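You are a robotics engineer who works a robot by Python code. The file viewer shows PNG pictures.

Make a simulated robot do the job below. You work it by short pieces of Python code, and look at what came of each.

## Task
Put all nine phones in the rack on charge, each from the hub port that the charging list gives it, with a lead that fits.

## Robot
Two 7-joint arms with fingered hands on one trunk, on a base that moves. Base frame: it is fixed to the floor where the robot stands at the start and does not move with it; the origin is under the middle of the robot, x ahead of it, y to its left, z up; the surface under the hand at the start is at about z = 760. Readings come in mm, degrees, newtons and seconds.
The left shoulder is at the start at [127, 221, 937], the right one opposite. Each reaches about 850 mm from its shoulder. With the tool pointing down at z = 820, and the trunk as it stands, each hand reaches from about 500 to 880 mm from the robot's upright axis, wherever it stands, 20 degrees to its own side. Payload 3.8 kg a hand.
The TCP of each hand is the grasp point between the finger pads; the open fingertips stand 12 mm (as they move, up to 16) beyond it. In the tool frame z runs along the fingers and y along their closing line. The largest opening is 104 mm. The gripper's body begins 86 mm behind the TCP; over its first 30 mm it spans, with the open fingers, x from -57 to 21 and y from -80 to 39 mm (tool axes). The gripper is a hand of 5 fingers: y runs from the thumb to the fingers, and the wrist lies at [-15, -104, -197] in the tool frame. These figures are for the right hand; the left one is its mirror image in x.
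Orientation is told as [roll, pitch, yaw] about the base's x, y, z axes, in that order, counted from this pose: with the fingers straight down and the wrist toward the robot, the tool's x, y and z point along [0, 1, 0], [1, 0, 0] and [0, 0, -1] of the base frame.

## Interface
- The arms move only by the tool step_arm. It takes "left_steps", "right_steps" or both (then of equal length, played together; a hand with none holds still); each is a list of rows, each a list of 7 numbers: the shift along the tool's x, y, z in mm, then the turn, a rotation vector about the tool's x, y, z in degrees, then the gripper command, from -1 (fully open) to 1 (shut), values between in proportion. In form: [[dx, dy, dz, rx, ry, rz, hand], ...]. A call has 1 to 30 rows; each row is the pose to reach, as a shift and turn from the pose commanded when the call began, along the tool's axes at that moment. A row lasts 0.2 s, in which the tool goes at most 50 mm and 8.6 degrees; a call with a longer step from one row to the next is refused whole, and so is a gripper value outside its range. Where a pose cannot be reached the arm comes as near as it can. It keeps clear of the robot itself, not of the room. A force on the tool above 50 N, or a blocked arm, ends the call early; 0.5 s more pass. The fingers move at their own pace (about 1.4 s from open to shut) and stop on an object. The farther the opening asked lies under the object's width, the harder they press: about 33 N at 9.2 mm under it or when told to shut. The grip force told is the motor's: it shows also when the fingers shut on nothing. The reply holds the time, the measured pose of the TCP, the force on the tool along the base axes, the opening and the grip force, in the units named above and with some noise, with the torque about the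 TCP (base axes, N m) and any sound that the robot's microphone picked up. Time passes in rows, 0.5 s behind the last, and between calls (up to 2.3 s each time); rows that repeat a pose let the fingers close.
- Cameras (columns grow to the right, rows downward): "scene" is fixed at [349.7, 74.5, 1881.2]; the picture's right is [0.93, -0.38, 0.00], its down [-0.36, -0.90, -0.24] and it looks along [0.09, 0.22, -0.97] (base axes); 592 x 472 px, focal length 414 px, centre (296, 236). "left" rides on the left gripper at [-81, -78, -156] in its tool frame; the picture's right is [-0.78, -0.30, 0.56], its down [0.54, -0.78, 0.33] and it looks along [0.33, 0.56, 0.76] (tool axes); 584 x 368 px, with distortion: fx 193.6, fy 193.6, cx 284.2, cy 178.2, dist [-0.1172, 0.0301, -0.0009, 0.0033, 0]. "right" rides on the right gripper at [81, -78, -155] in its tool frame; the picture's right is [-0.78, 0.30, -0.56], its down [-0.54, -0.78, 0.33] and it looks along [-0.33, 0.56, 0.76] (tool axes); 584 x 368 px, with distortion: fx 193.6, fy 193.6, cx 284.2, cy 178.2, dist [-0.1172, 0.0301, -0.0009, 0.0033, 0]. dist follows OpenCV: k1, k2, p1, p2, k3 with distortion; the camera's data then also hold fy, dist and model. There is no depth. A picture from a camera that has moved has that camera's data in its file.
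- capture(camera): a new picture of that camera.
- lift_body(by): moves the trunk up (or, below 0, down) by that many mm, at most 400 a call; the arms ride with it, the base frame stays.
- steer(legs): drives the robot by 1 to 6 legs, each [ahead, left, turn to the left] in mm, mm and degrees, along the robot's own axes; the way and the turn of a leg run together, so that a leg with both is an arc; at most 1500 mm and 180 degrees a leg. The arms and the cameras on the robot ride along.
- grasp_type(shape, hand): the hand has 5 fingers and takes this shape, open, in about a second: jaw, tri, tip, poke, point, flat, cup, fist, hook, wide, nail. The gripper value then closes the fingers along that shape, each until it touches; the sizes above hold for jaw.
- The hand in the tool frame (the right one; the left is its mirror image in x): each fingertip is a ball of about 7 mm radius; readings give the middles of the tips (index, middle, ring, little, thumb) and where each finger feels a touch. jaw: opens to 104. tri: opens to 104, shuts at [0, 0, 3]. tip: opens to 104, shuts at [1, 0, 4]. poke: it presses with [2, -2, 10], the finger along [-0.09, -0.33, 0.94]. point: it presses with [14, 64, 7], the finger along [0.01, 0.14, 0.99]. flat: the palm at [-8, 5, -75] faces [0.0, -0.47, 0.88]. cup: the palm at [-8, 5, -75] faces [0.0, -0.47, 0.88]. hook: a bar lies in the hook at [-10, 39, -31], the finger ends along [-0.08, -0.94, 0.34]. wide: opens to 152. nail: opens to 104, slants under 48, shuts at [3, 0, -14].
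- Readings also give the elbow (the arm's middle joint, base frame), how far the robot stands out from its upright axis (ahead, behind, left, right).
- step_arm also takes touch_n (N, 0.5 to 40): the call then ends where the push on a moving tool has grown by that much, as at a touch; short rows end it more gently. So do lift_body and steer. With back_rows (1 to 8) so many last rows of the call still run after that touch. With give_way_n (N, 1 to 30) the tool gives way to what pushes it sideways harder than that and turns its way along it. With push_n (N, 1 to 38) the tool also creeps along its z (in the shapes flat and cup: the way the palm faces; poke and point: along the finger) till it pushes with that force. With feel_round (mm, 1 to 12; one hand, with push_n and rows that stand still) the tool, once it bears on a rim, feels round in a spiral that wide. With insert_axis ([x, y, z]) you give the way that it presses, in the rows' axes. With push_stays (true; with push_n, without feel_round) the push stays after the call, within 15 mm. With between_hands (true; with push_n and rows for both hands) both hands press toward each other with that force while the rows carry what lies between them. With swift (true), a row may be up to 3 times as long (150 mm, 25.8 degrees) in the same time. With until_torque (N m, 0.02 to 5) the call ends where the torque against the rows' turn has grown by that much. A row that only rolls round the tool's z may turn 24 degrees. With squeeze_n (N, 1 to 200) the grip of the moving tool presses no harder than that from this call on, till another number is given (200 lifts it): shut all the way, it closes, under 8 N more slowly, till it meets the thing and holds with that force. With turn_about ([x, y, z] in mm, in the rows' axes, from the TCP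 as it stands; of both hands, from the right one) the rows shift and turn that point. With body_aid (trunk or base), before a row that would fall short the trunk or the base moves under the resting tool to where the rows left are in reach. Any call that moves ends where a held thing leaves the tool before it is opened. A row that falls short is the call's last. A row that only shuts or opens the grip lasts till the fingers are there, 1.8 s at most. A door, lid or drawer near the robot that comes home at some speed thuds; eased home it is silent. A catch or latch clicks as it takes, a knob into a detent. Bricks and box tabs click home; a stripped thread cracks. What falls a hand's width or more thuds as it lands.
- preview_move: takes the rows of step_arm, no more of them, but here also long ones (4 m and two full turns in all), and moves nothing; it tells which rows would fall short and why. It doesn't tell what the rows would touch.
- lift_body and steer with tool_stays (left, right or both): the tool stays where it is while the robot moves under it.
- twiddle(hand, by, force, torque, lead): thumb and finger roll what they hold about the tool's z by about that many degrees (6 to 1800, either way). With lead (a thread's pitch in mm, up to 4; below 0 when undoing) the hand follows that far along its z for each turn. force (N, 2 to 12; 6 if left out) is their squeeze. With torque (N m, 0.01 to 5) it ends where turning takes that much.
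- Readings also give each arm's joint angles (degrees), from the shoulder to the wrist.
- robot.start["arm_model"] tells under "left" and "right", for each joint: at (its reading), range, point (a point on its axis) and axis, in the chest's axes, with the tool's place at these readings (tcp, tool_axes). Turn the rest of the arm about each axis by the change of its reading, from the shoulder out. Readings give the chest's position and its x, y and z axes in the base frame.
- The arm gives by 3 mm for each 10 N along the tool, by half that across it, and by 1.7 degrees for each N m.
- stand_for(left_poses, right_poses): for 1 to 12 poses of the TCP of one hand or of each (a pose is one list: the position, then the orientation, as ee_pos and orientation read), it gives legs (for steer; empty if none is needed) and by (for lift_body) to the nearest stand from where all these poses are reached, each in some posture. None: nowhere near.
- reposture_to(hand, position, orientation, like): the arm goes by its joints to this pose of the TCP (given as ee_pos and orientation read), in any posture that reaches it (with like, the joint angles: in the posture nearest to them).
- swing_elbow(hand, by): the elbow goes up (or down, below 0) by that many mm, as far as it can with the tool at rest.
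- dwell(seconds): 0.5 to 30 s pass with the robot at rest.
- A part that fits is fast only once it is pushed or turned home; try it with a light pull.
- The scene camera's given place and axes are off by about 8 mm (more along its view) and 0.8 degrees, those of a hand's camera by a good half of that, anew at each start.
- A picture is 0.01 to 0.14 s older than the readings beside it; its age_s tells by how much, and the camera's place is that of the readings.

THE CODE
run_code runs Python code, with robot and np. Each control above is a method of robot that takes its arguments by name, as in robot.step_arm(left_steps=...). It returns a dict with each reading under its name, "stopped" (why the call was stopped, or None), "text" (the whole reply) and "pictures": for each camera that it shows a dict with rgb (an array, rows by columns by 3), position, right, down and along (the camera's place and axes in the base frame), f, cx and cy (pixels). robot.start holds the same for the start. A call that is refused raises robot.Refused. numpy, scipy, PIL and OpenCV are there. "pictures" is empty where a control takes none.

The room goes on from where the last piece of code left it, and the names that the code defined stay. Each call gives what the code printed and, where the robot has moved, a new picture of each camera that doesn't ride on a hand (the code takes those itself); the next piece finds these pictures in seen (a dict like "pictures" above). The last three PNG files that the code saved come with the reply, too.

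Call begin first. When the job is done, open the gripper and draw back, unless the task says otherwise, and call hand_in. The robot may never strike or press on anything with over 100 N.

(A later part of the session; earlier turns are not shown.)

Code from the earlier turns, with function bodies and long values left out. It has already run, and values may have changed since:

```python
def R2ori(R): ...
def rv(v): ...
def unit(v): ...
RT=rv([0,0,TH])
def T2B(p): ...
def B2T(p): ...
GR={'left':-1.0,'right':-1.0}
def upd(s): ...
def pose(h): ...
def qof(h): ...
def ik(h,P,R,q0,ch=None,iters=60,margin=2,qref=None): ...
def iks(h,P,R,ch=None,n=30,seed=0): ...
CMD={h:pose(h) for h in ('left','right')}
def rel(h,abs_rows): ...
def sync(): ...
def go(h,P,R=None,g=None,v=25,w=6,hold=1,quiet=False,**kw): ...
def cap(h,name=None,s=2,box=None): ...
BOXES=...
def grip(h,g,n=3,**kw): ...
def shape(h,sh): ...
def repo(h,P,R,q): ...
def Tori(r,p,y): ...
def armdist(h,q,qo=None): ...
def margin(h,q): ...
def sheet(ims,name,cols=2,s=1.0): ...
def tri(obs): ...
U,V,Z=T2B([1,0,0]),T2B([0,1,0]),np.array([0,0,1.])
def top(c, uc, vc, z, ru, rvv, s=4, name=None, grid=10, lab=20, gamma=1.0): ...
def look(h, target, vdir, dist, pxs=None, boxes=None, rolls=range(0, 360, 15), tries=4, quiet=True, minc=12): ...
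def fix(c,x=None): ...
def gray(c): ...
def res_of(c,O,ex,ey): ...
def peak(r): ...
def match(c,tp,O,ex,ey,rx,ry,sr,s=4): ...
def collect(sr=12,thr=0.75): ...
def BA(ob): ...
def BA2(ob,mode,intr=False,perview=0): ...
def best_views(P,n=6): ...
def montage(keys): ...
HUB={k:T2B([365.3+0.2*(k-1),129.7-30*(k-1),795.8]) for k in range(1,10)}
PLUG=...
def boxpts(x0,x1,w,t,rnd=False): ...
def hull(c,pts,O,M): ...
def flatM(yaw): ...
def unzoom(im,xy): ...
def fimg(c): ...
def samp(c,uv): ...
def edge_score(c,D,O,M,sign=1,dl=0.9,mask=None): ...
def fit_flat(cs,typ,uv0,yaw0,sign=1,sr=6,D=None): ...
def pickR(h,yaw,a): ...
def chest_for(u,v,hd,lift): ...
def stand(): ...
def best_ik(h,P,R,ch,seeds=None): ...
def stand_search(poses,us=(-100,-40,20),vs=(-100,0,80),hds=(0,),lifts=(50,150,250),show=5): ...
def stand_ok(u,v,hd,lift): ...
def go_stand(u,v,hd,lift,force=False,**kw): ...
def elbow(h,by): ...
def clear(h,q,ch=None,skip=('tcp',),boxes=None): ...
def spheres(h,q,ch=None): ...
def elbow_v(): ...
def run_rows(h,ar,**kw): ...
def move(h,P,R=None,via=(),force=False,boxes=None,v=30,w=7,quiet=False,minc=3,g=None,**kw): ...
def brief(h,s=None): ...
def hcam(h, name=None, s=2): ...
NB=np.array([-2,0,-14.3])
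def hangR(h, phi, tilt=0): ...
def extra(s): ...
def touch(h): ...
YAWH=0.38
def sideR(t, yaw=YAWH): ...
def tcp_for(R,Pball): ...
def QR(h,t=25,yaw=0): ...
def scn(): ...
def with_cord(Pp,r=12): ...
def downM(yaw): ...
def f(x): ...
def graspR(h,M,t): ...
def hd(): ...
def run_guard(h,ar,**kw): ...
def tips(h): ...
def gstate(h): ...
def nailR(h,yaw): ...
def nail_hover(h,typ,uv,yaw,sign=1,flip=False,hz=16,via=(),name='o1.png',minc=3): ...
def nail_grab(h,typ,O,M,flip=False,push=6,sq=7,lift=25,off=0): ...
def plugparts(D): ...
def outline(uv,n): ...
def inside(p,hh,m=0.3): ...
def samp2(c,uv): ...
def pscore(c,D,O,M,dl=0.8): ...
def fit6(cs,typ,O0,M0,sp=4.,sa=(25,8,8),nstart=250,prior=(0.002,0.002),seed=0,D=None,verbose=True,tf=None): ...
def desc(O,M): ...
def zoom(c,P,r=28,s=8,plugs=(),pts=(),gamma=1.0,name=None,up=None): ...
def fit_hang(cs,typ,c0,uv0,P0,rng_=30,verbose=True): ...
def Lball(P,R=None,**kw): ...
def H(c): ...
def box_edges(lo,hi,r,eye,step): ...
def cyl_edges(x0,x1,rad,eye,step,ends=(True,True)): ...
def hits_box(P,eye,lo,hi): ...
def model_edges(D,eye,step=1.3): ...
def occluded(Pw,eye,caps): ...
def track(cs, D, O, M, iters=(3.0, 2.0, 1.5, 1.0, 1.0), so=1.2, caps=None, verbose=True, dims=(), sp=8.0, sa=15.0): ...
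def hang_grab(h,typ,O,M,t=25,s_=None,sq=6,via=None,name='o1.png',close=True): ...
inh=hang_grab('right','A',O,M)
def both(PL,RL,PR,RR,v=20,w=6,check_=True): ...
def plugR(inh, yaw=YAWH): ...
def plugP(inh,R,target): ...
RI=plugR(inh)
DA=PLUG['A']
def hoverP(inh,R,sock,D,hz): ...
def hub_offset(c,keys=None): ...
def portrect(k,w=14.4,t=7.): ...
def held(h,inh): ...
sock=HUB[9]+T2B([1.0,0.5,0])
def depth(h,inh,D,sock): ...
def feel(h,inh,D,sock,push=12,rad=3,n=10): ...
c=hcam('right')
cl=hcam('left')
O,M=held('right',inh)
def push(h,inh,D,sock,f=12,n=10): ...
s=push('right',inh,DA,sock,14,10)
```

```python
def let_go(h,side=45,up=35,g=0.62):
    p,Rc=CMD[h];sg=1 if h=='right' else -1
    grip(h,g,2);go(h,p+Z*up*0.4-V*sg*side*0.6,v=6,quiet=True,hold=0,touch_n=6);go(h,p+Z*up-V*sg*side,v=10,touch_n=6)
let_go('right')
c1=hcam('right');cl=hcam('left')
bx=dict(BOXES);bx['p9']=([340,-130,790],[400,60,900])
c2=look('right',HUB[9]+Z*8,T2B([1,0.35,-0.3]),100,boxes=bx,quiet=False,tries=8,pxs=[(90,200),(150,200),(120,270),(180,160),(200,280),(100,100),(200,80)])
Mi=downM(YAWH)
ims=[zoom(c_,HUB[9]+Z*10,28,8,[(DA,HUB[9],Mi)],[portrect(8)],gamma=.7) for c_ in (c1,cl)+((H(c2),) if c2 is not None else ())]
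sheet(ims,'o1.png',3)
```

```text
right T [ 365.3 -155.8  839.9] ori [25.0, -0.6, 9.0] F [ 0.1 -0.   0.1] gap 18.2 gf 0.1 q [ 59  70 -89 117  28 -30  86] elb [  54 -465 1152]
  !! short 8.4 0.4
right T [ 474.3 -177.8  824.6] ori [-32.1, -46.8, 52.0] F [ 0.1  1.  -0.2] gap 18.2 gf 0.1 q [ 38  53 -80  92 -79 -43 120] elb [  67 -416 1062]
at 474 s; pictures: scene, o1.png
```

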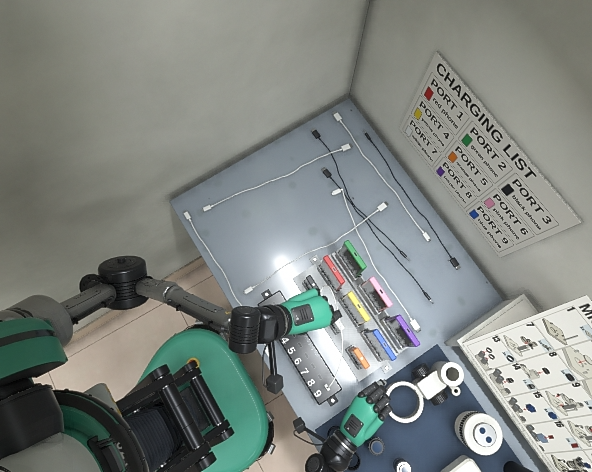

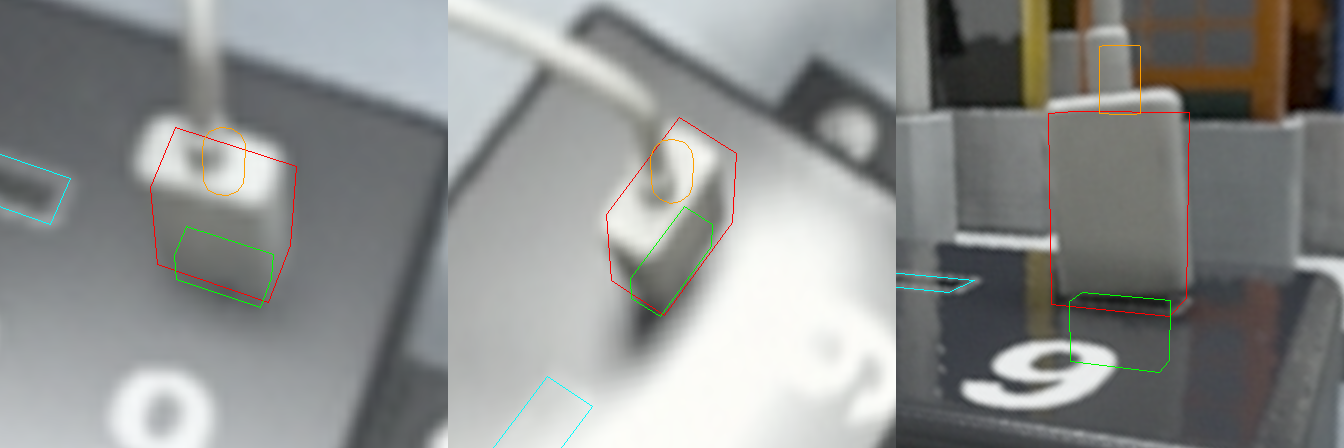

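```python
O9,M9,Os,_=track([H(c2),c1,cl],DA,HUB[9]+Z*2,Mi,so=1.0);desc(O9,M9);print(B2T(O9-HUB[9]).round(1))
Rg=graspR('right',Mi,18);Pb=sock+Z*(15+2)+V*0.8
move('right',tcp_for(Rg,Pb)-V*35+Z*25,Rg,via=[(T2B([430,-190,880]),CMD['right'][1])],boxes=bx,quiet=True)
move('right',tcp_for(Rg,Pb)-V*20,Rg,v=10,force=True,quiet=True)
move('right',tcp_for(Rg,Pb),Rg,v=6,force=True)
grip('right',1.0,4,squeeze_n=18);gstate('right')
def probe(h,dzs,lim=22):
    p0,Rc=CMD[h]
    for dz in dzs:
        s=upd(robot.step_arm(**{h+'_steps':rel(h,[(p0+Z*dz,Rc,GR[h])]*4)}));extra(s);CMD[h]=(p0+Z*dz,Rc)
        p,R=pose(h);ct=[np.array(x) for x in s.get(h+'_touch',[]) if isinstance(x,(list,tuple))]
        f=B2T(s[h+'_mean force']);print('  cmd',dz,'z',round(p[2],1),'F',f.round(1),'tips',tips(h).mean(0).round(1),'gap',s[h+'_finger_gap'])
        if abs(f[2])>lim or s['stopped']: break
probe('right',[-1,-2,-3,-4,-5,-6,-7,-8,-9],20)
```

```text
track inl 0.67 offs [1.3 0.9 1.5] moved 2.1 [-4.8  2.  -5.8] {}
  plug O [ 365.4 -111.1  799.1] axis [-0.03  -0.103 -0.994] normal yaw 5.1
[-1.5 -0.8  3.3]
right T [ 368.9 -109.1  815.1] ori [18.1, 0.1, 10.8] F [0.4 0.4 0.4] gap 18.2 gf 0.1 q [ 51  59 -82 115  24 -44  83] elb [  83 -436 1111]
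   right t 482.7 gap 3.9 gf 17.3 tips [[1.3, 7.7, 3.7], [0.0, -10.0, 3.3]] right_touch: [[0.6, 2.9, 4.1], -, -, -, [0.4, -4.7, 3.0]]
  cmd -1 z 814.8 F [ 1.7 -1.4  0. ] tips [ 0.6 -1.2  3.5] gap 3.9
  cmd -2 z 816.1 F [ 1.6 -1.6  0.2] tips [ 0.5 -1.2  2.7] gap 3.9
  cmd -3 z 816.0 F [ 0.3 -2.   0.8] tips [ 0.5 -1.2  2.7] gap 3.9
  cmd -4 z 815.8 F [ 0.8 -1.3  2.7] tips [ 0.5 -0.9  3.4] gap 3.9
  cmd -5 z 815.6 F [ 1.1 -1.2  4.7] tips [ 0.9 -1.3  2.8] gap 3.9
  cmd -6 z 814.4 F [ 0.2 -1.6  4.7] tips [ 1.6 -1.1  3. ] gap 3.9
  cmd -7 z 814.1 F [ 0.5 -2.2  8.1] tips [ 1.6 -1.1  3. ] gap 4.0
  cmd -8 z 813.4 F [-0.6 -2.5  9.4] tips [ 1.6 -1.1  3. ] gap 4.4
  cmd -9 z 813.3 F [-0.2 -3.1 10.1] tips [ 1.6 -1.1  3. ] gap 4.4
at 491 s; pictures: scene
```

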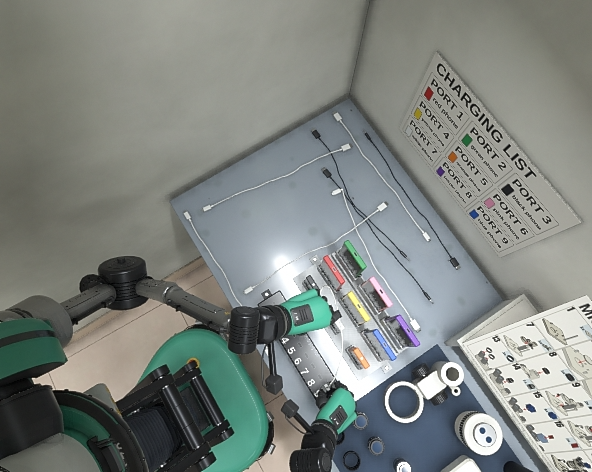

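```python
grip('right',1.0,2,squeeze_n=24)
probe('right',[-1,-2,-3,-4,-5,-6,-7,-8],21);gstate('right')
```

```text
cmd -1 z 812.9 F [-0.5 -3.5 11.7] tips [ 1.  -0.8  2.8] gap 4.0
  cmd -2 z 813.9 F [-1.  -3.8 13.6] tips [ 1.  -0.8  2.8] gap 3.8
  >> heard: snap
  cmd -3 z 812.0 F [-0.7 -2.3 14.8] tips [ 1.  -0.8  2.8] gap 3.8
  cmd -4 z 811.8 F [-0.3 -1.9 15.2] tips [ 1.  -0.8  2.8] gap 3.8
  cmd -5 z 811.6 F [-0.5 -2.6 16.9] tips [ 1.  -0.8  2.8] gap 3.9
  cmd -6 z 810.6 F [-0.8 -3.1 19.2] tips [ 1.4 -1.2  3. ] gap 3.9
  cmd -7 z 810.4 F [-1.  -3.4 20.9] tips [ 1.4 -1.2  3. ] gap 4.1
  cmd -8 z 810.1 F [ 0.1 -4.2 22.5] tips [ 1.5 -1.8  2. ] gap 4.2
   right t 498.7 gap 4.2 gf 24.0 tips [[2.0, 6.1, 2.0], [1.0, -9.6, 1.9]] right_touch: [[2.6, 3.2, 3.2], -, -, -, [1.1, -5.1, 2.0]]
at 499 s; pictures: scene
```

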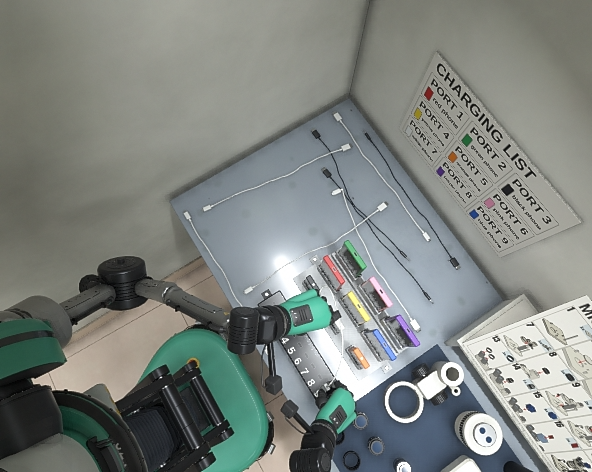

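```python
sync();p,Rc=CMD['right']
```

```text
at 499 s; pictures: none, as the robot has not moved
```

```python
CMD['right']=(np.r_[CMD['right'][0][:2],798.9],CMD['right'][1])
probe('right',[6,10],30)
grip('right',1.0,2,squeeze_n=12) if False else None
probe('right',[2,4,5,6,7],3.2)
```

```text
cmd 6 z 810.8 F [-0.4 -3.2 12.5] tips [ 1.6 -1.9  3.2] gap 4.1
  cmd 10 z 812.6 F [ 0.8 -1.9  4.6] tips [ 0.9 -1.9  3.6] gap 3.8
  cmd 2 z 812.7 F [ 1.4 -2.   2.7] tips [ 0.5 -1.6  3.6] gap 4.3
  cmd 4 z 813.3 F [ 1.8 -1.4 -0.1] tips [ 0.5 -1.6  3.6] gap 3.6
  cmd 5 z 813.5 F [ 1.7 -1.3 -0.3] tips [ 0.5 -1.6  3.6] gap 3.7
  cmd 6 z 813.8 F [ 1.  -1.2 -0.5] tips [ 0.5 -1.6  3.6] gap 3.4
  cmd 7 z 812.8 F [ 0.3 -1.4 -1.6] tips [ 0.5 -1.6  3.6] gap 3.4
at 505 s; pictures: scene
```

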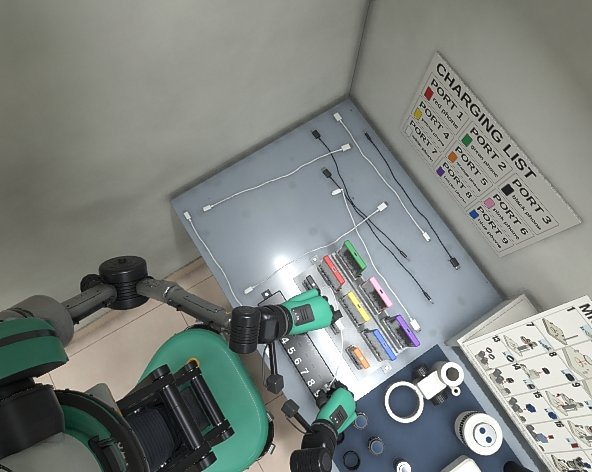

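```python
let_go('right')
c1=hcam('right');i1=zoom(c1,HUB[9]+Z*10,28,8,[(DA,HUB[9],Mi)],[portrect(8)],gamma=.7,name='o1.png')
move('right',T2B([380,-230,960]),Tori(20,-20,20))
Lball([450,20,1080],Tori(-40,-30,15),v=15,w=5)
Lball([425,-20,1190],hangR('left',-45),v=12,w=5,touch_n=None) if False else Lball([425,-20,1185],hangR('left',-45),v=12,w=5)
gstate('left')
RP=hangR('right',60)
move('right',T2B([370,-170,1060]),RP);grip('right',-0.2,2)
c=hcam('right','right.png',1.5)
```

```text
right T [ 367.4 -153.1  853.1] ori [17.8, 0.0, 10.8] F [ 0.  -0.4 -0.2] gap 19.9 gf 0.0 q [ 55  69 -82 120  33 -41  77] elb [  59 -465 1145]
right T [ 380.5 -230.4  961. ] ori [19.7, -19.2, 30.5] F [ 0.2 -1.2  0.5] gap 19.8 gf 0.0 q [ 64  90 -82 119 108 -13 -10] elb [ -17 -493 1210]
left T [ 458.1   14.5 1068.1] ori [-39.7, -30.1, 25.5] F [0.6 0.3 0.3] gap 4.0 gf 2.7 q [ 22  12 -31 122  -7 -58  60] elb [ 60 287 953]
left T [ 437.8  -30.9 1183.2] ori [-89.7, -0.1, 55.4] F [ 0.1 -0.7 -0.3] gap 4.0 gf 3.2 q [ 33  12 -48 124 -32 -68 136] elb [109 277 979]
   left t 516.7 gap 4.0 gf 3.2 tips [[-4.4, 8.2, -13.7], [-2.2, -12.7, -14.7]] left_touch: [[-2.5, 2.7, -10.7], -, -, -, [-1.3, -8.0, -8.1]]
right T [ 373.  -168.6 1061. ] ori [89.5, 0.6, -19.3] F [ 0.7 -0.6  0.5] gap 19.8 gf 0.1 q [ 115   90 -147  133  113   36   46] elb [ -24 -495 1203]
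at 523 s; pictures: scene, o1.png, right.png
```

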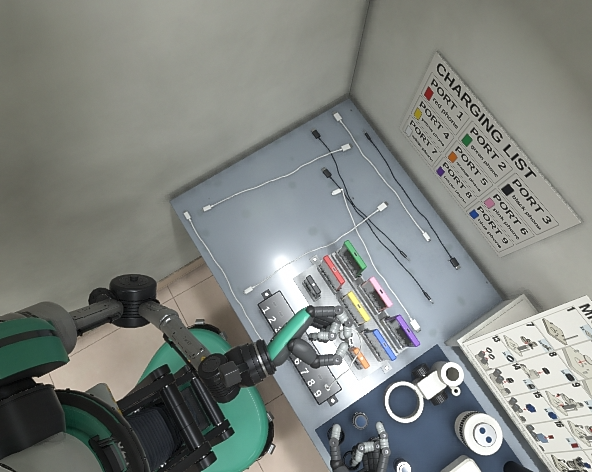

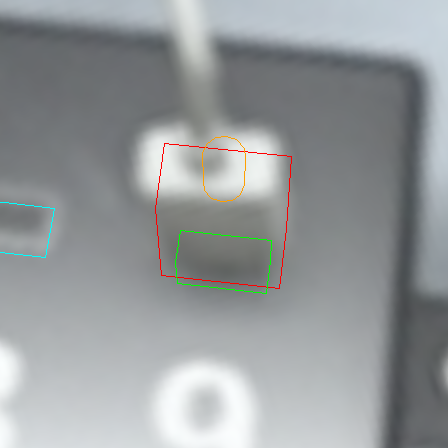

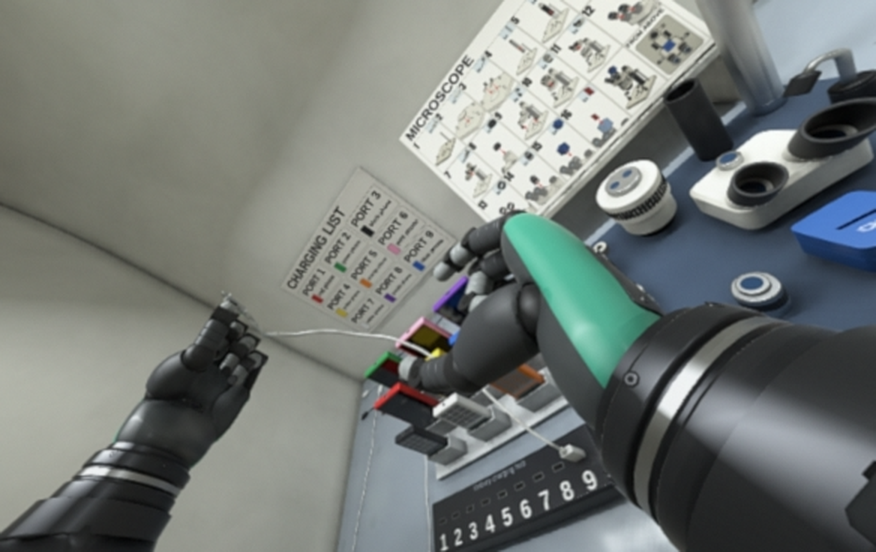

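```python
ca=c
move('right',T2B([430,-150,1060]),hangR('right',85))
cb=hcam('right')
a=top(ca,410,-50,1060,90,90,4,grid=20);b=top(cb,410,-50,1060,90,90,4,grid=20)
sheet([a,b],'o1.png')
```

```text
right T [ 430.4 -152.2 1059.9] ori [89.8, -0.2, 5.4] F [ 0.4 -0.3 -0.5] gap 63.7 gf 0.1 q [ 104   72 -132  106   59   34  110] elb [  61 -470 1218]
at 525 s; pictures: scene, o1.png
```

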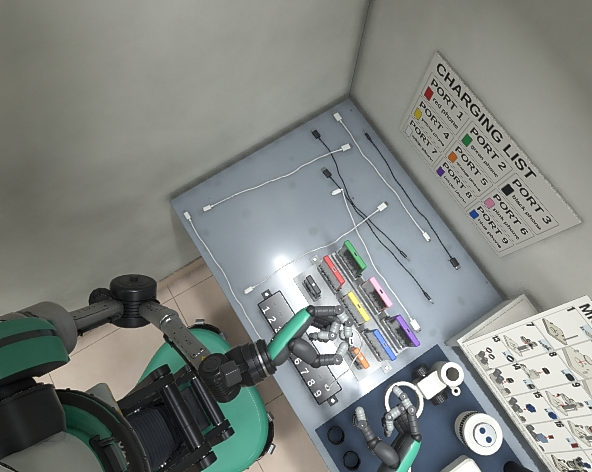

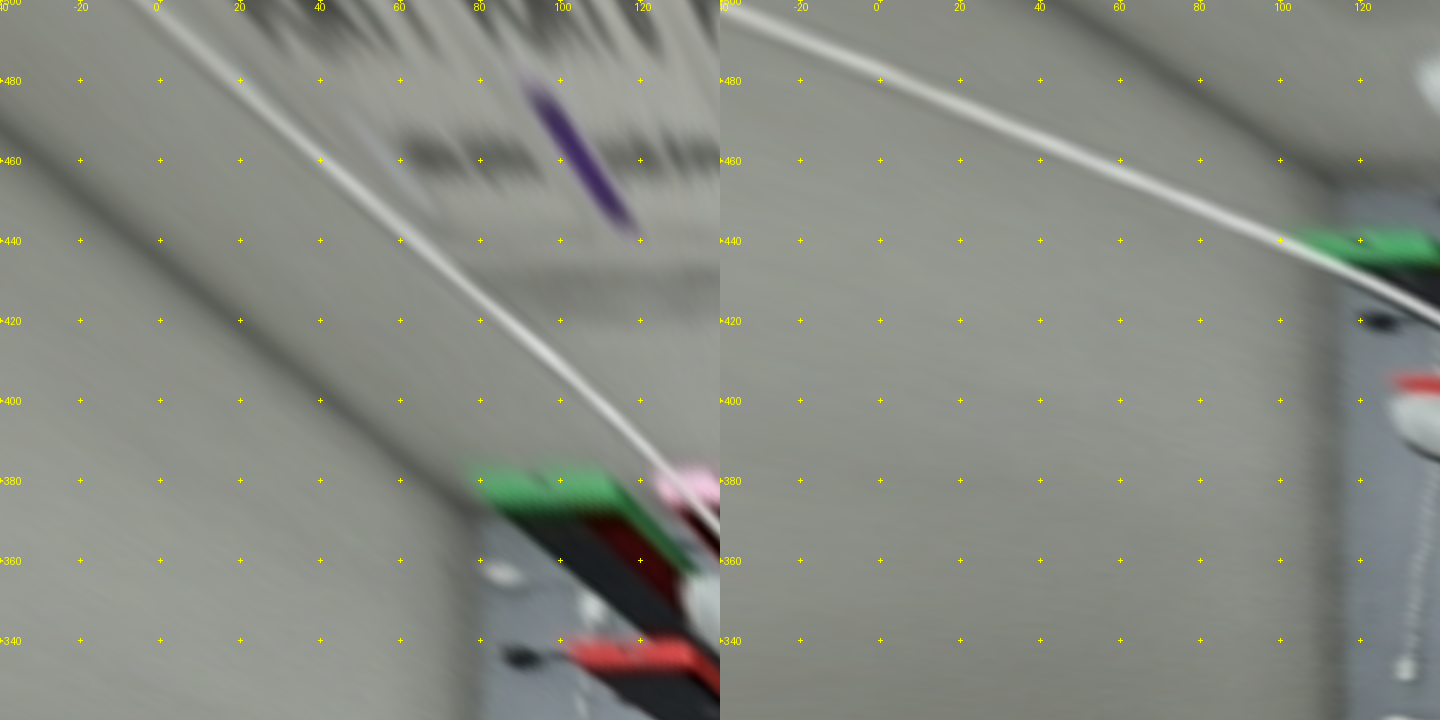

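```python
RP=hangR('right',72);Pc=T2B([470,-29,1060])
move('right',Pc-RP[:,2]*50,RP,quiet=True);move('right',Pc+RP[:,2]*16+RP[:,1]*3,RP,v=12)
grip('right',1.0,6,squeeze_n=3);gstate('right');gstate('left')
c=hcam('right');zoom(c,Pc,70,5,gamma=.8,name='o1.png')
```

```text
right T [ 476.7  -15.5 1058.7] ori [90.1, -0.3, -7.8] F [-0.5  0.3 -0.3] gap 63.7 gf 0.1 q [  89   52 -114  110  126   36   46] elb [ 152 -416 1190]
   right t 531.0 gap 0.0 gf 3.1 tips [[2.9, 4.0, 3.9], [-0.1, -7.2, 3.9]] None
   left t 531.0 gap 4.0 gf 2.8 tips [[-4.4, 8.2, -13.7], [-2.2, -12.7, -14.7]] left_touch: [[-3.0, 2.9, -11.2], -, -, -, [-0.7, -8.0, -8.1]]
at 531 s; pictures: scene, o1.png
```

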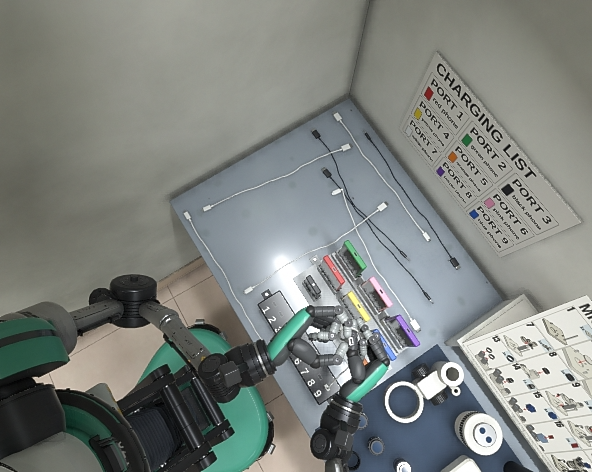

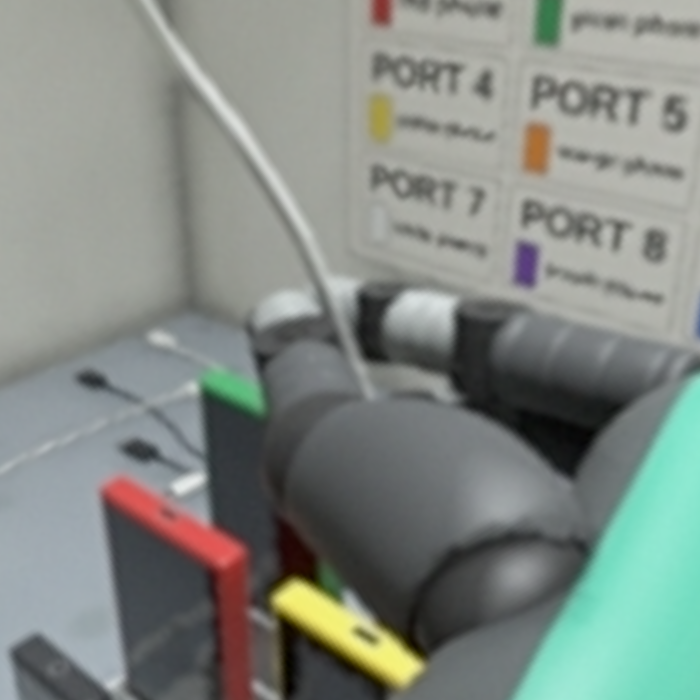

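```python
R0h=hangR('left',-45)
def rollL(a): return R0h@rv([0,0,a])
print(B2T(rollL(90)[:,0]).round(2),B2T(rollL(-90)[:,0]).round(2))
sg=1 if B2T(rollL(90)[:,0])[1]>0 else -1
def LB(P,R): return T2B(P)-R@NB
ok=both(LB([425,50,1150],rollL(sg*35)),rollL(sg*35),T2B([420,-45,1040]),RP,v=12,w=5)
if ok: ok=both(LB([405,75,1040],rollL(sg*85)),rollL(sg*85),T2B([395,-55,1035]),RP,v=12,w=5)
if ok: ok=both(LB([400,25,935],rollL(sg*130)),rollL(sg*130),T2B([395,-55,1035]),RP,v=12,w=5)
gstate('left');c=hcam('left','left.png',1.5)
```

```text
[ 0.71  0.71 -0.  ] [-0.71 -0.71 -0.  ]
left T [ 435.3   42.2 1147.2] ori [-90.4, -34.9, 55.6] F [ 0.1 -0.  -0.4] gap 4.0 gf 2.9 q [ 26  36 -48 124 -59 -44 147] elb [ 63 393 997]
right T [ 417.5  -44.8 1040.9] ori [90.1, -0.2, -7.8] F [-0.1  0.1 -0.8] gap 0.0 gf 2.9 q [  85   62 -116  120  118   39   46] elb [ 108 -447 1184]
  hands apart 139 max 139
  >> stopped in row 3 (left hand): the held thing left the tool; the commanded pose is now the measured one
  !! both ended early [np.float64(1.347388207657331), np.float64(2.7061625943296437)]
   left t 538.8 gap 0.0 gf 3.2 tips [[-3.5, 4.9, -13.6], [-3.2, -9.0, -15.0]] None
at 539 s; pictures: scene, left.png
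```

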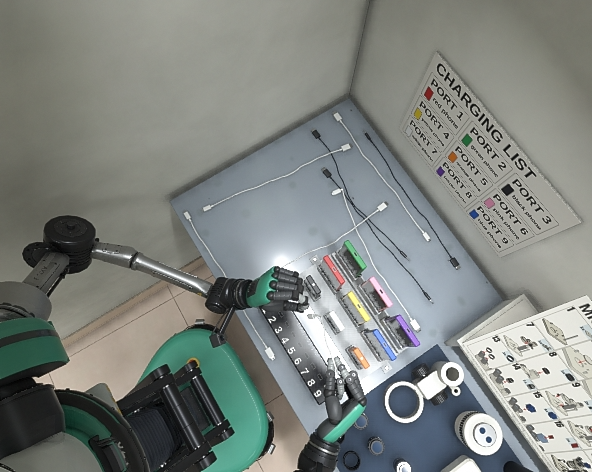

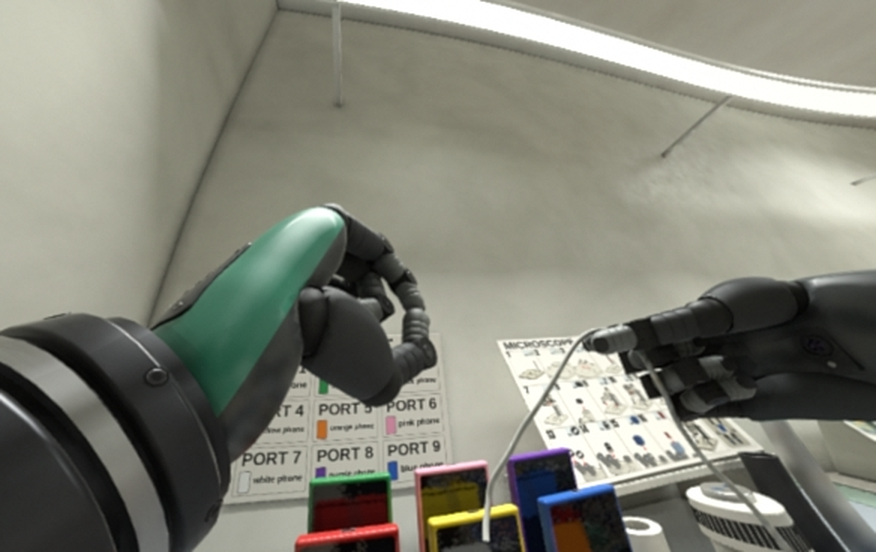

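```python
move('left',T2B([420,150,1020]),Tori(-10,-20,-20))
shape('left','tip');grip('left',0.45,1)
ca=hcam('left','left.png',1.5);sc=scn()
za=zoom(ca,T2B([400,0,920]),70,4);zb=zoom(sc,T2B([400,0,920]),70,4);sheet([za,zb],'o1.png')
```

```text
>> stopped in row 2 (left hand): the held thing left the tool; the commanded pose is now the measured one
  !! ended early
left T [ 422.9   60.8 1061.4] ori [-89.2, -74.8, 54.6] F [ 0.6  0.4 -0.4] gap 0.0 gf 3.2 q [  32   47  -62  107 -113  -49  173] elb [  65  436 1032]
at 545 s; pictures: scene, left.png, o1.png
```

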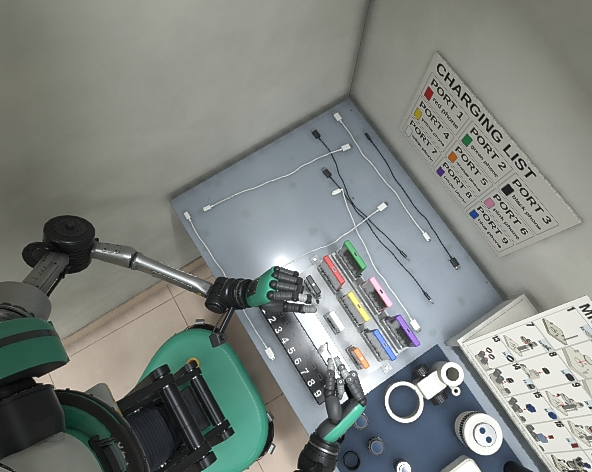

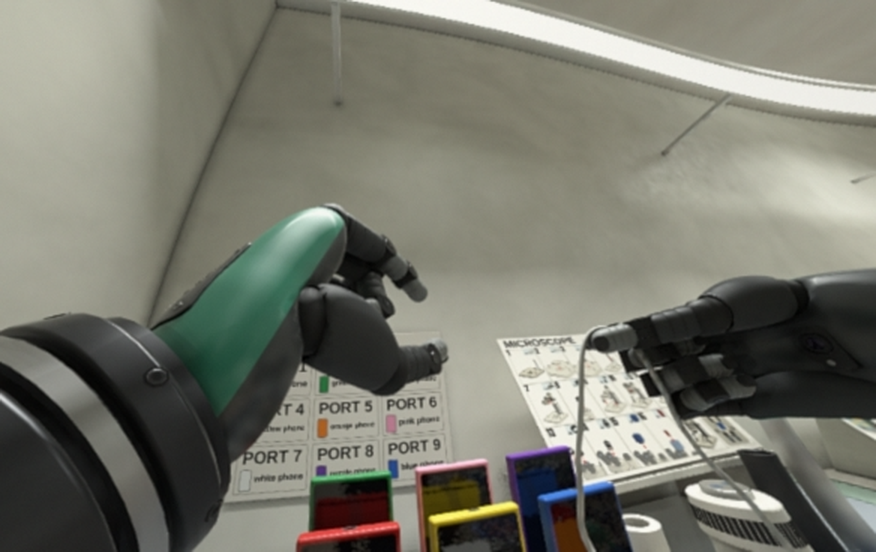

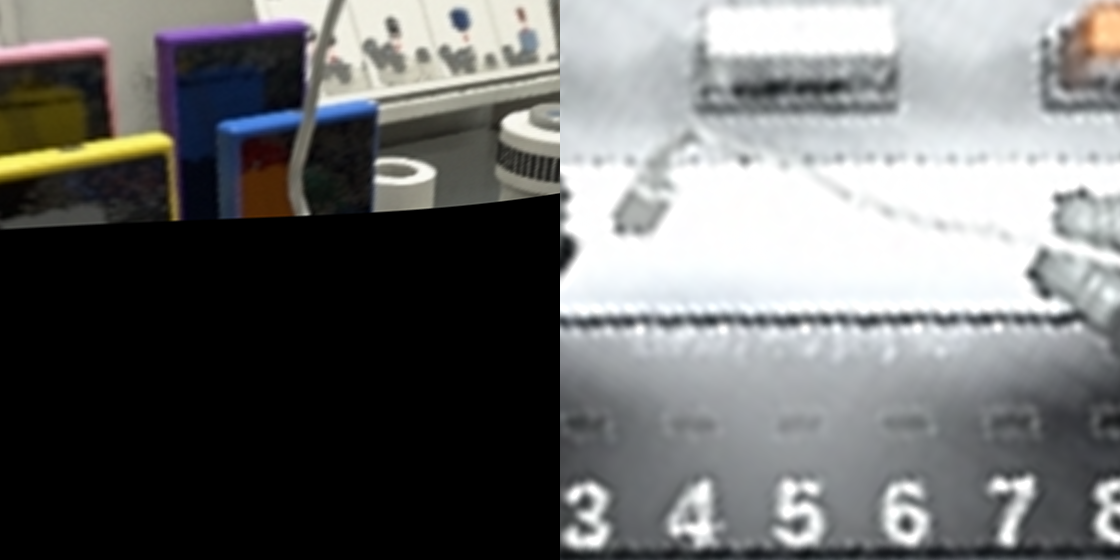

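```python
move('left',T2B([450,200,1130]),Tori(-10,-30,-10))
def natural(h,P,R,pref=None):
    pref=np.array(pref if pref is not None else [40,35,-30,105,30,-65,20],float)
    c=[x[1] for x in iks(h,P,R,n=12)]+[ik(h,P,R,pref,iters=100)[0]]
    c=[q for q in c if ik(h,P,R,q,iters=1)[1]<1]
    c.sort(key=lambda q:np.abs(q-pref).sum()-3*min(margin(h,q),20))
    q=c[0];q0=qof(h);path=[q0+(q-q0)*t for t in np.linspace(0,1,15)]
    cl=min(clear(h,x,skip=()) for x in path);ad=min(armdist(h,x) for x in path)
    print('  natural',q.round(0),cl,round(ad))
    if cl[0]>10 and ad>20:
        try: return repo(h,P,R,q)
        except robot.Refused as e: print(e)
natural('left',T2B([450,170,1080]),Tori(0,-15,-15))
ca=hcam('left','left.png',1.5)
```

```text
>> the left forearm leant on something, up to 102 N | hardest press of base, trunk or arm so far: 54 N | stops so far: 1 | stopped in row 2 (left hand): the arm was blocked; the commanded pose is now the measured one
  !! ended early
left T [ 436.   122.4 1099. ] ori [-27.0, -52.9, 4.7] F [-0.1 -0.4 -1.1] gap 31.1 gf 0.1 q [ 28  63 -40 130 -20 -26  97] elb [  35  492 1094]
  natural [ 42.  38. -25. 121.  36. -83.  27.] (-6, 'elbow-lwall') 161
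at 551 s; hardest press of base, trunk or arm so far: 54 N; pictures: scene, left.png
```

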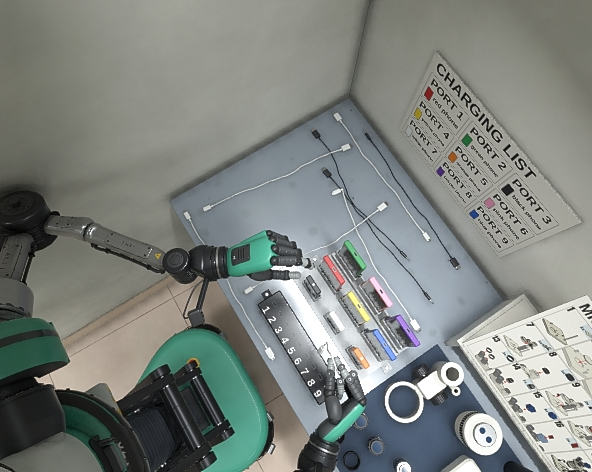

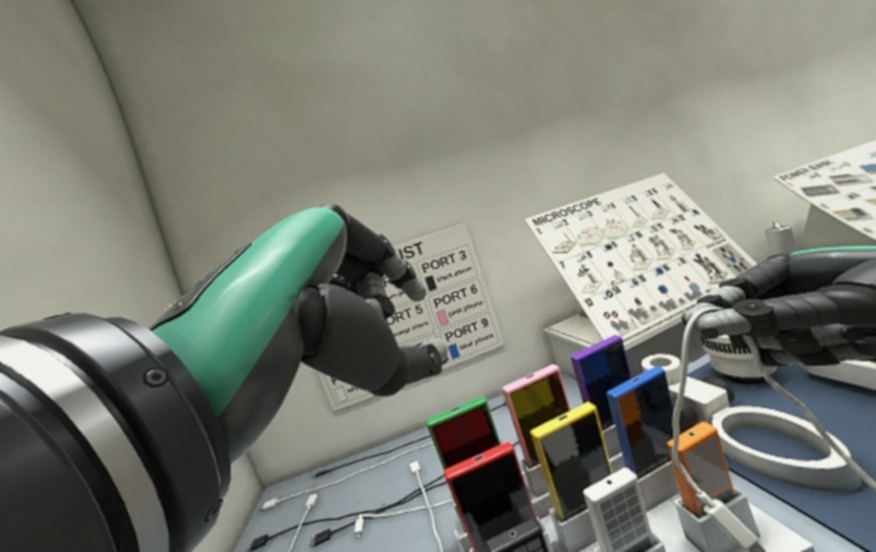

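```python
s=upd(robot.steer(legs=[[0.,-72.,0.]],tool_stays='right'));sync();print(s['text'][-900:]);print(stand());brief('left');brief('right')
```

```text
nt angles: [28.7, 62.6, -39.9, 130.1, -19.9, -26.5, 96.7]
left_elbow: [-40.8, 418.6, 1088.2]
right_ee_pos: [404.9, 21.8, 1035.1]
right_orientation: [89.9, -0.2, -7.3]
right_ft_force: [-0.6, -0.3, 0.4]
right_wrist_torque: [-0.01, 0.01, 0.02]
right_finger_gap: 0.0
right_gripper_force: 3.3
right_shape: tip
right_fingertips: [[2.8, 3.8, 4.5], [-7.7, -3.0, -52.6], [-24.8, -4.8, -61.0], [-37.1, -6.4, -66.2], [-1.7, -5.5, 3.1]]
right_joint angles: [84.6, 51.7, -117.2, 121.1, 129.0, 47.5, 35.7]
right_elbow: [235.2, -448.1, 1173.1]
the left forearm leant on something, up to 24 N
trunk travel left (down, up): [-294.0, 163.0]
robot x, y, heading: [-68.9, -64.1, 10.7]
stands out: [543.0, 387.0, 548.0, 506.0]
chest position: [-77.4, -66.4, 1222.4]
chest axes: [[0.9806, 0.1826, -0.0712], [-0.183, 0.9831, -0.0001], [0.07, 0.0131, 0.9975]]
hardest press of base, trunk or arm so far: 54 N
stops so far: 1
[-82.8783705  -51.17875867   0.04666194 244.        ]
left T [ 437.1   51.6 1098.6] ori [-27.2, -53.0, 4.8] F [0.3 0.2 0.6] gap 31.1 gf 0.0 q [ 29  63 -40 130 -20 -26  97] elb [  36  419 1088]
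right T [ 402.1  -52.4 1035.1] ori [89.9, -0.2, -7.3] F [-0.6 -0.2  0.4] gap 0.0 gf 3.3 q [  85   52 -117  121  129   48   36] elb [ 150 -483 1173]
at 553 s; hardest press of base, trunk or arm so far: 54 N; pictures: scene
```

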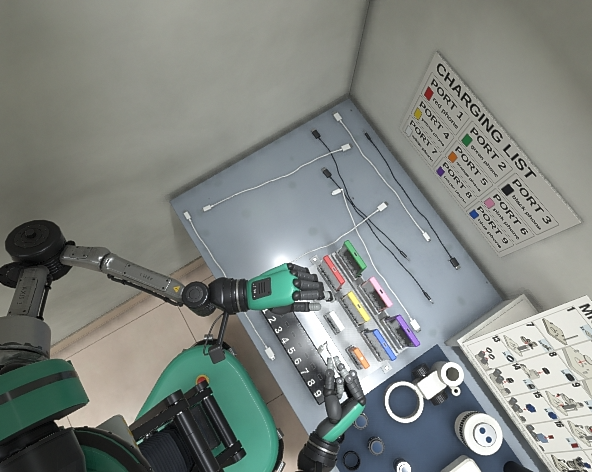

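```python
_gs2=go_stand
def go_stand(u,v,hd,lift,**kw):
    assert v+221*np.cos(np.radians(hd))+293+30*abs(np.sin(np.radians(hd)))<=468,'left elbow could reach the wall'
    return _gs2(u,v,hd,lift,**kw)
c0=ca
natural('left',T2B([450,130,1040]),Tori(0,-10,-20))
ca=hcam('left')
sc=fix(cap('scene'))
Pp,e=tri([(c0,(735/1.5,530/1.5)),(sc,(324.5,346))]);print(B2T(Pp),e)
za=zoom(ca,Pp,50,5);zb=zoom(c0,Pp,50,5);zc=zoom(sc,Pp,50,5);sheet([za,zb,zc],'o1.png',3)
```

```text
natural [ 38.  44. -23. 117.  45. -78.  19.] (65, 'elbow-lwall') 97
  >> hardest press of base, trunk or arm so far: 54 N | stops so far: 1
left T [ 449.5  130.8 1040.7] ori [0.1, -9.8, -9.7] F [-0.8  0.2  0.1] gap 31.1 gf 0.0 q [ 43  50 -30 117  49 -73  23] elb [  99  383 1082]
[405.90926898 -28.14042383 882.76917408] [11.6, 3.2]
at 555 s; hardest press of base, trunk or arm so far: 54 N; pictures: scene, o1.png
```

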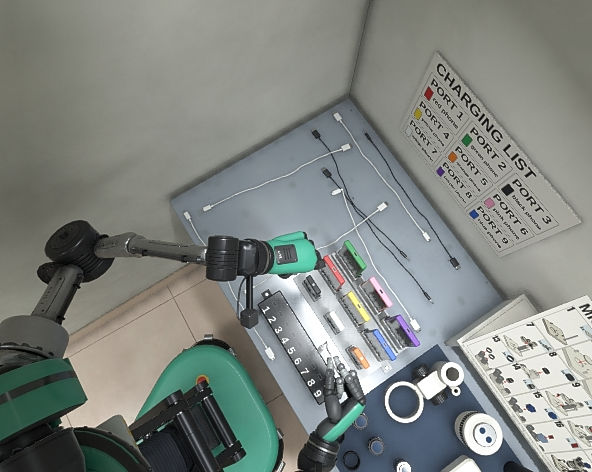

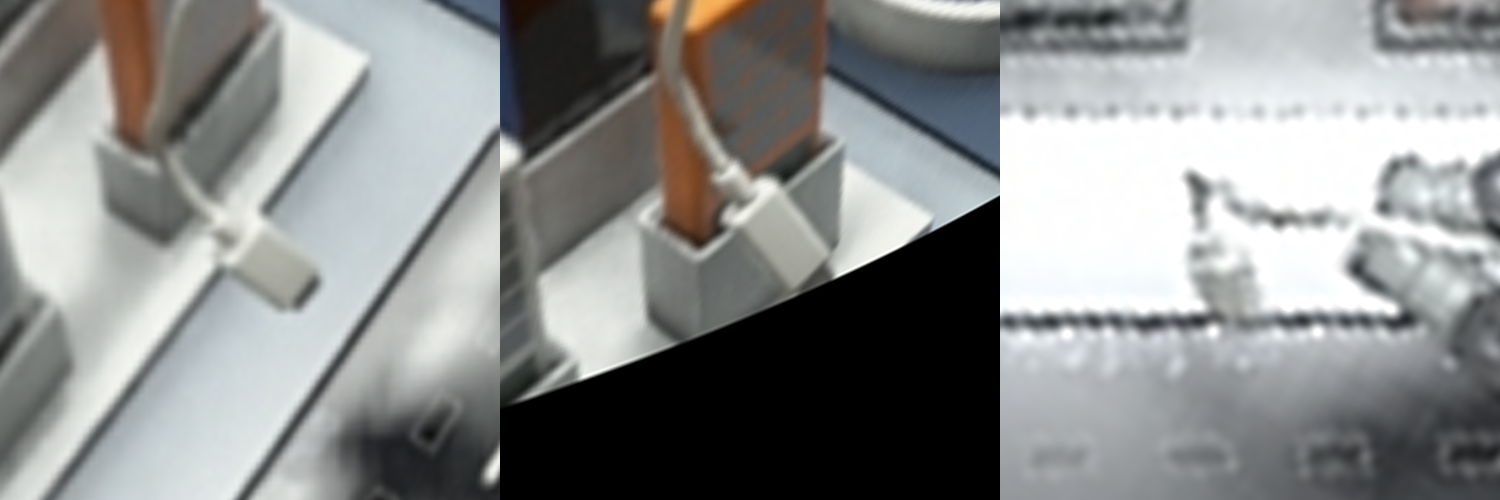

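```python
def extra(s):
    known=('t:','left_','right_','trunk travel','robot x','stands out','chest ','left joints allow','right joints allow','hardest press of base, trunk or arm so far: 54','stops so far: 1')
    ls=[x.replace('the force on the tool changed by as much as was asked; the commanded pose now lies on the row\'s line, as far along as the tool got','touch') for x in s['text'].split('\n') if x and not x.startswith(known)]
    if ls: print('  >>',' | '.join(ls))
move('right',CMD['right'][0]+T2B([-45,0,15]),v=8)
upd(robot.dwell(seconds=3))
Pp=Pp+T2B([-45,0,15])
bx=dict(BOXES);t=B2T(Pp);bx['cord']=(t-[15,15,20],t+[35,15,150])
LPX=[(480,200),(420,200),(450,270),(390,160),(370,280),(480,120)]
cs=[]
for az,el in ((-85,45),(-25,42)):
    vd=T2B([np.cos(np.radians(az)),np.sin(np.radians(az)),-np.tan(np.radians(el))])
    c_=look('left',Pp,vd,125,pxs=LPX,boxes=bx,quiet=False,tries=8)
    if c_ is not None: cs.append(H(c_))
zs=[zoom(c_,Pp,35,8) for c_ in cs];sheet(zs,'o1.png')
```

```text
right T [ 354.7  -52.9 1050.6] ori [89.9, -0.1, -7.3] F [-0.   0.4 -0.1] gap 0.0 gf 3.1 q [  84   56 -118  131  131   51   29] elb [ 131 -501 1173]
left T [487.4 -65.1 946.4] ori [18.2, -39.7, -74.7] F [-0.1 -0.2  0.7] gap 31.1 gf 0.1 q [ 38  24 -36  81 104 -46 -82] elb [ 126  273 1008]
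left T [453.   37.2 923.3] ori [11.2, -36.6, -18.3] F [0.  0.6 0.3] gap 31.1 gf 0.1 q [  2  12 -16 116   9 -36  -7] elb [-35 221 934]
at 565 s; hardest press of base, trunk or arm so far: 54 N; pictures: scene, o1.png
```

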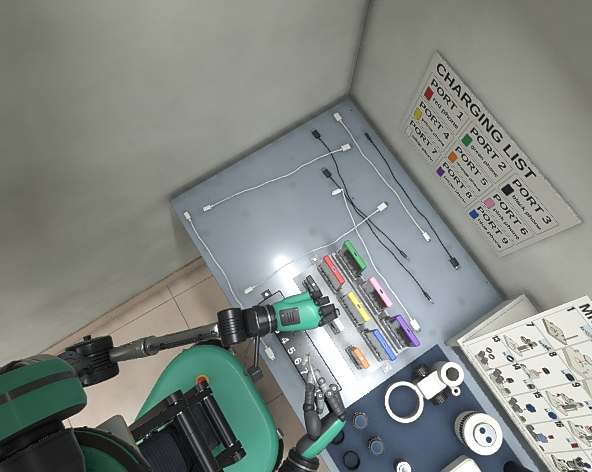

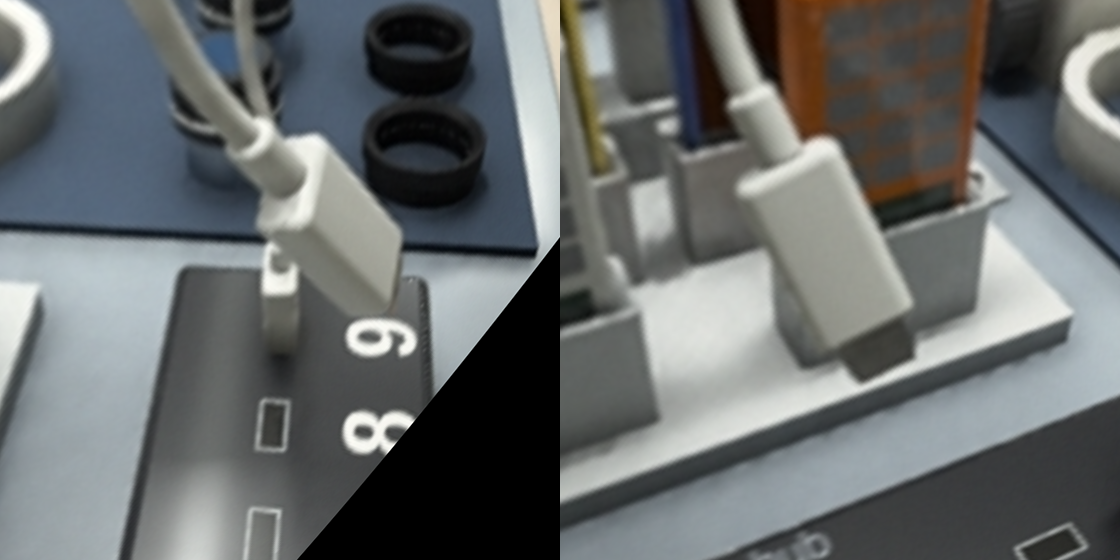

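```python
def fit_pick(zs,typ,boot,front,dims=(),caps=None,name='o1.png',n0=None,so=1.2,tws=range(-90,90,10)):
    D=PLUG[typ];cs=[z.zinfo[0] for z in zs]
    B,_=tri([unzoom(z,p) for z,p in zip(zs,boot)]);F,_=tri([unzoom(z,p) for z,p in zip(zs,front)])
    d=unit(F-B);print('  length',round(np.linalg.norm(F-B),1),'model',D['L']+D['bl'])
    O=(F+B)/2+d*(D['L']+D['bl'])/2;n0=U if n0 is None else n0;n=unit(n0-d*(n0@d));M0=np.array([d,np.cross(n,d),n]).T
    g=[(sum(pscore(c,D,O,M0@rv([a,0,0]),1.3)[0] for c in cs),a) for a in ([0] if D.get('round') else tws)];g.sort(reverse=True)
    res=[]
    for _,a in g[:4]:
        O2,M2,Os,D2=track(cs,D,O,M0@rv([a,0,0]),verbose=False,caps=caps,so=so);res.append((track.q,O2,M2))
    res.sort(key=lambda a:-a[0]);print('  q',[round(r[0],2) for r in res])
    O,M,Os,D2=track(cs,D,res[0][1],res[0][2],dims=dims,caps=caps,so=so);desc(O,M)
    sheet([zoom(c_,O-M[:,0]*10,28,7,[(D2,o_,M)]) for c_,o_ in zip(cs,Os)],name,3 if len(cs)>2 else 2)
    return O,M
import inspect
_tr=track
def track(cs,D,O,M,**kw):
    r=_tr(cs,D,O,M,**kw);track.q=float(np.mean([pscore(c,r[3],o_,r[1])[0] for c,o_ in zip(cs,r[2])]));return r
O,M=fit_pick(zs,'C',[(248,138),(194,98)],[(378,275),(308,322)],dims=('L','W','T','sl'))
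```

```text
length 28.5 model 29.0
  q [5.57, 5.56, 5.55, 5.54]
  track inl 0.66 offs [0.3 0.3] moved 1.9 [ 3.9 -0.6 -1. ] {'L': np.float64(20.2), 'W': np.float64(10.8), 'T': np.float64(7.6), 'sl': np.float64(6.3)}
  plug O [349.7 -26.7 901.7] axis [-0.47  -0.254 -0.845] normal yaw -14.7
at 565 s; hardest press of base, trunk or arm so far: 54 N; pictures: o1.png
```

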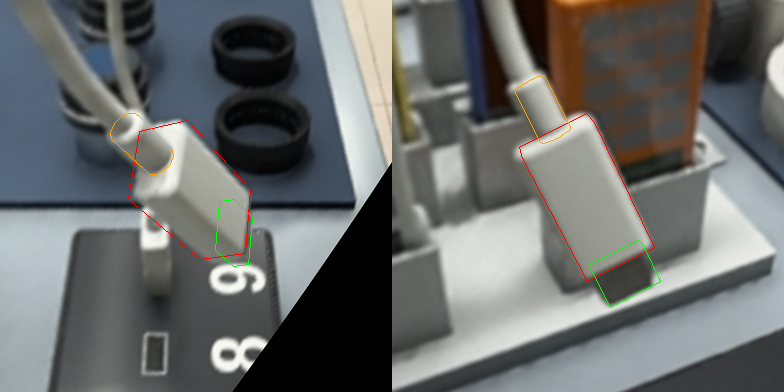

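```python
PLUG['C'].update(L=20.5,W=11.2,T=7.,sl=6.3,r=1.1)
DC=PLUG['C']
Rg=graspR('left',M,22);print(R2ori(RT.T@Rg))
Pt=tcp_for(Rg,O-M[:,0]*12.5);w=-M[:,1]
inhC=hang_grab('left','C',O,M,t=22,s_=12.5,via=[(T2B([430,80,960]),Tori(0,-20,-20)),(Pt-w*70+Z*15,Rg)])
print(inhC)
```

```text
[-43.4423731   24.76488568 -14.7413482 ]
  track inl 0.65 offs [0.] moved 1.4 [0.2 0.6 1.8] {}
   left t 572.8 gap 2.2 gf 6.0 tips [[-1.3, 8.1, 4.1], [0.7, -8.7, 3.1]] left_touch: [[-0.8, 3.8, 3.5], -, -, -, [0.4, -2.7, 3.1]]
(array([ 5.73247264,  1.24638251, 13.78186558]), array([[ 0.40120564,  0.9159879 ,  0.00043715],
       [-0.00958339,  0.00372033,  0.99994716],
       [ 0.91593788, -0.40118863,  0.01027089]]))
at 573 s; hardest press of base, trunk or arm so far: 54 N; pictures: scene, o1.png
```

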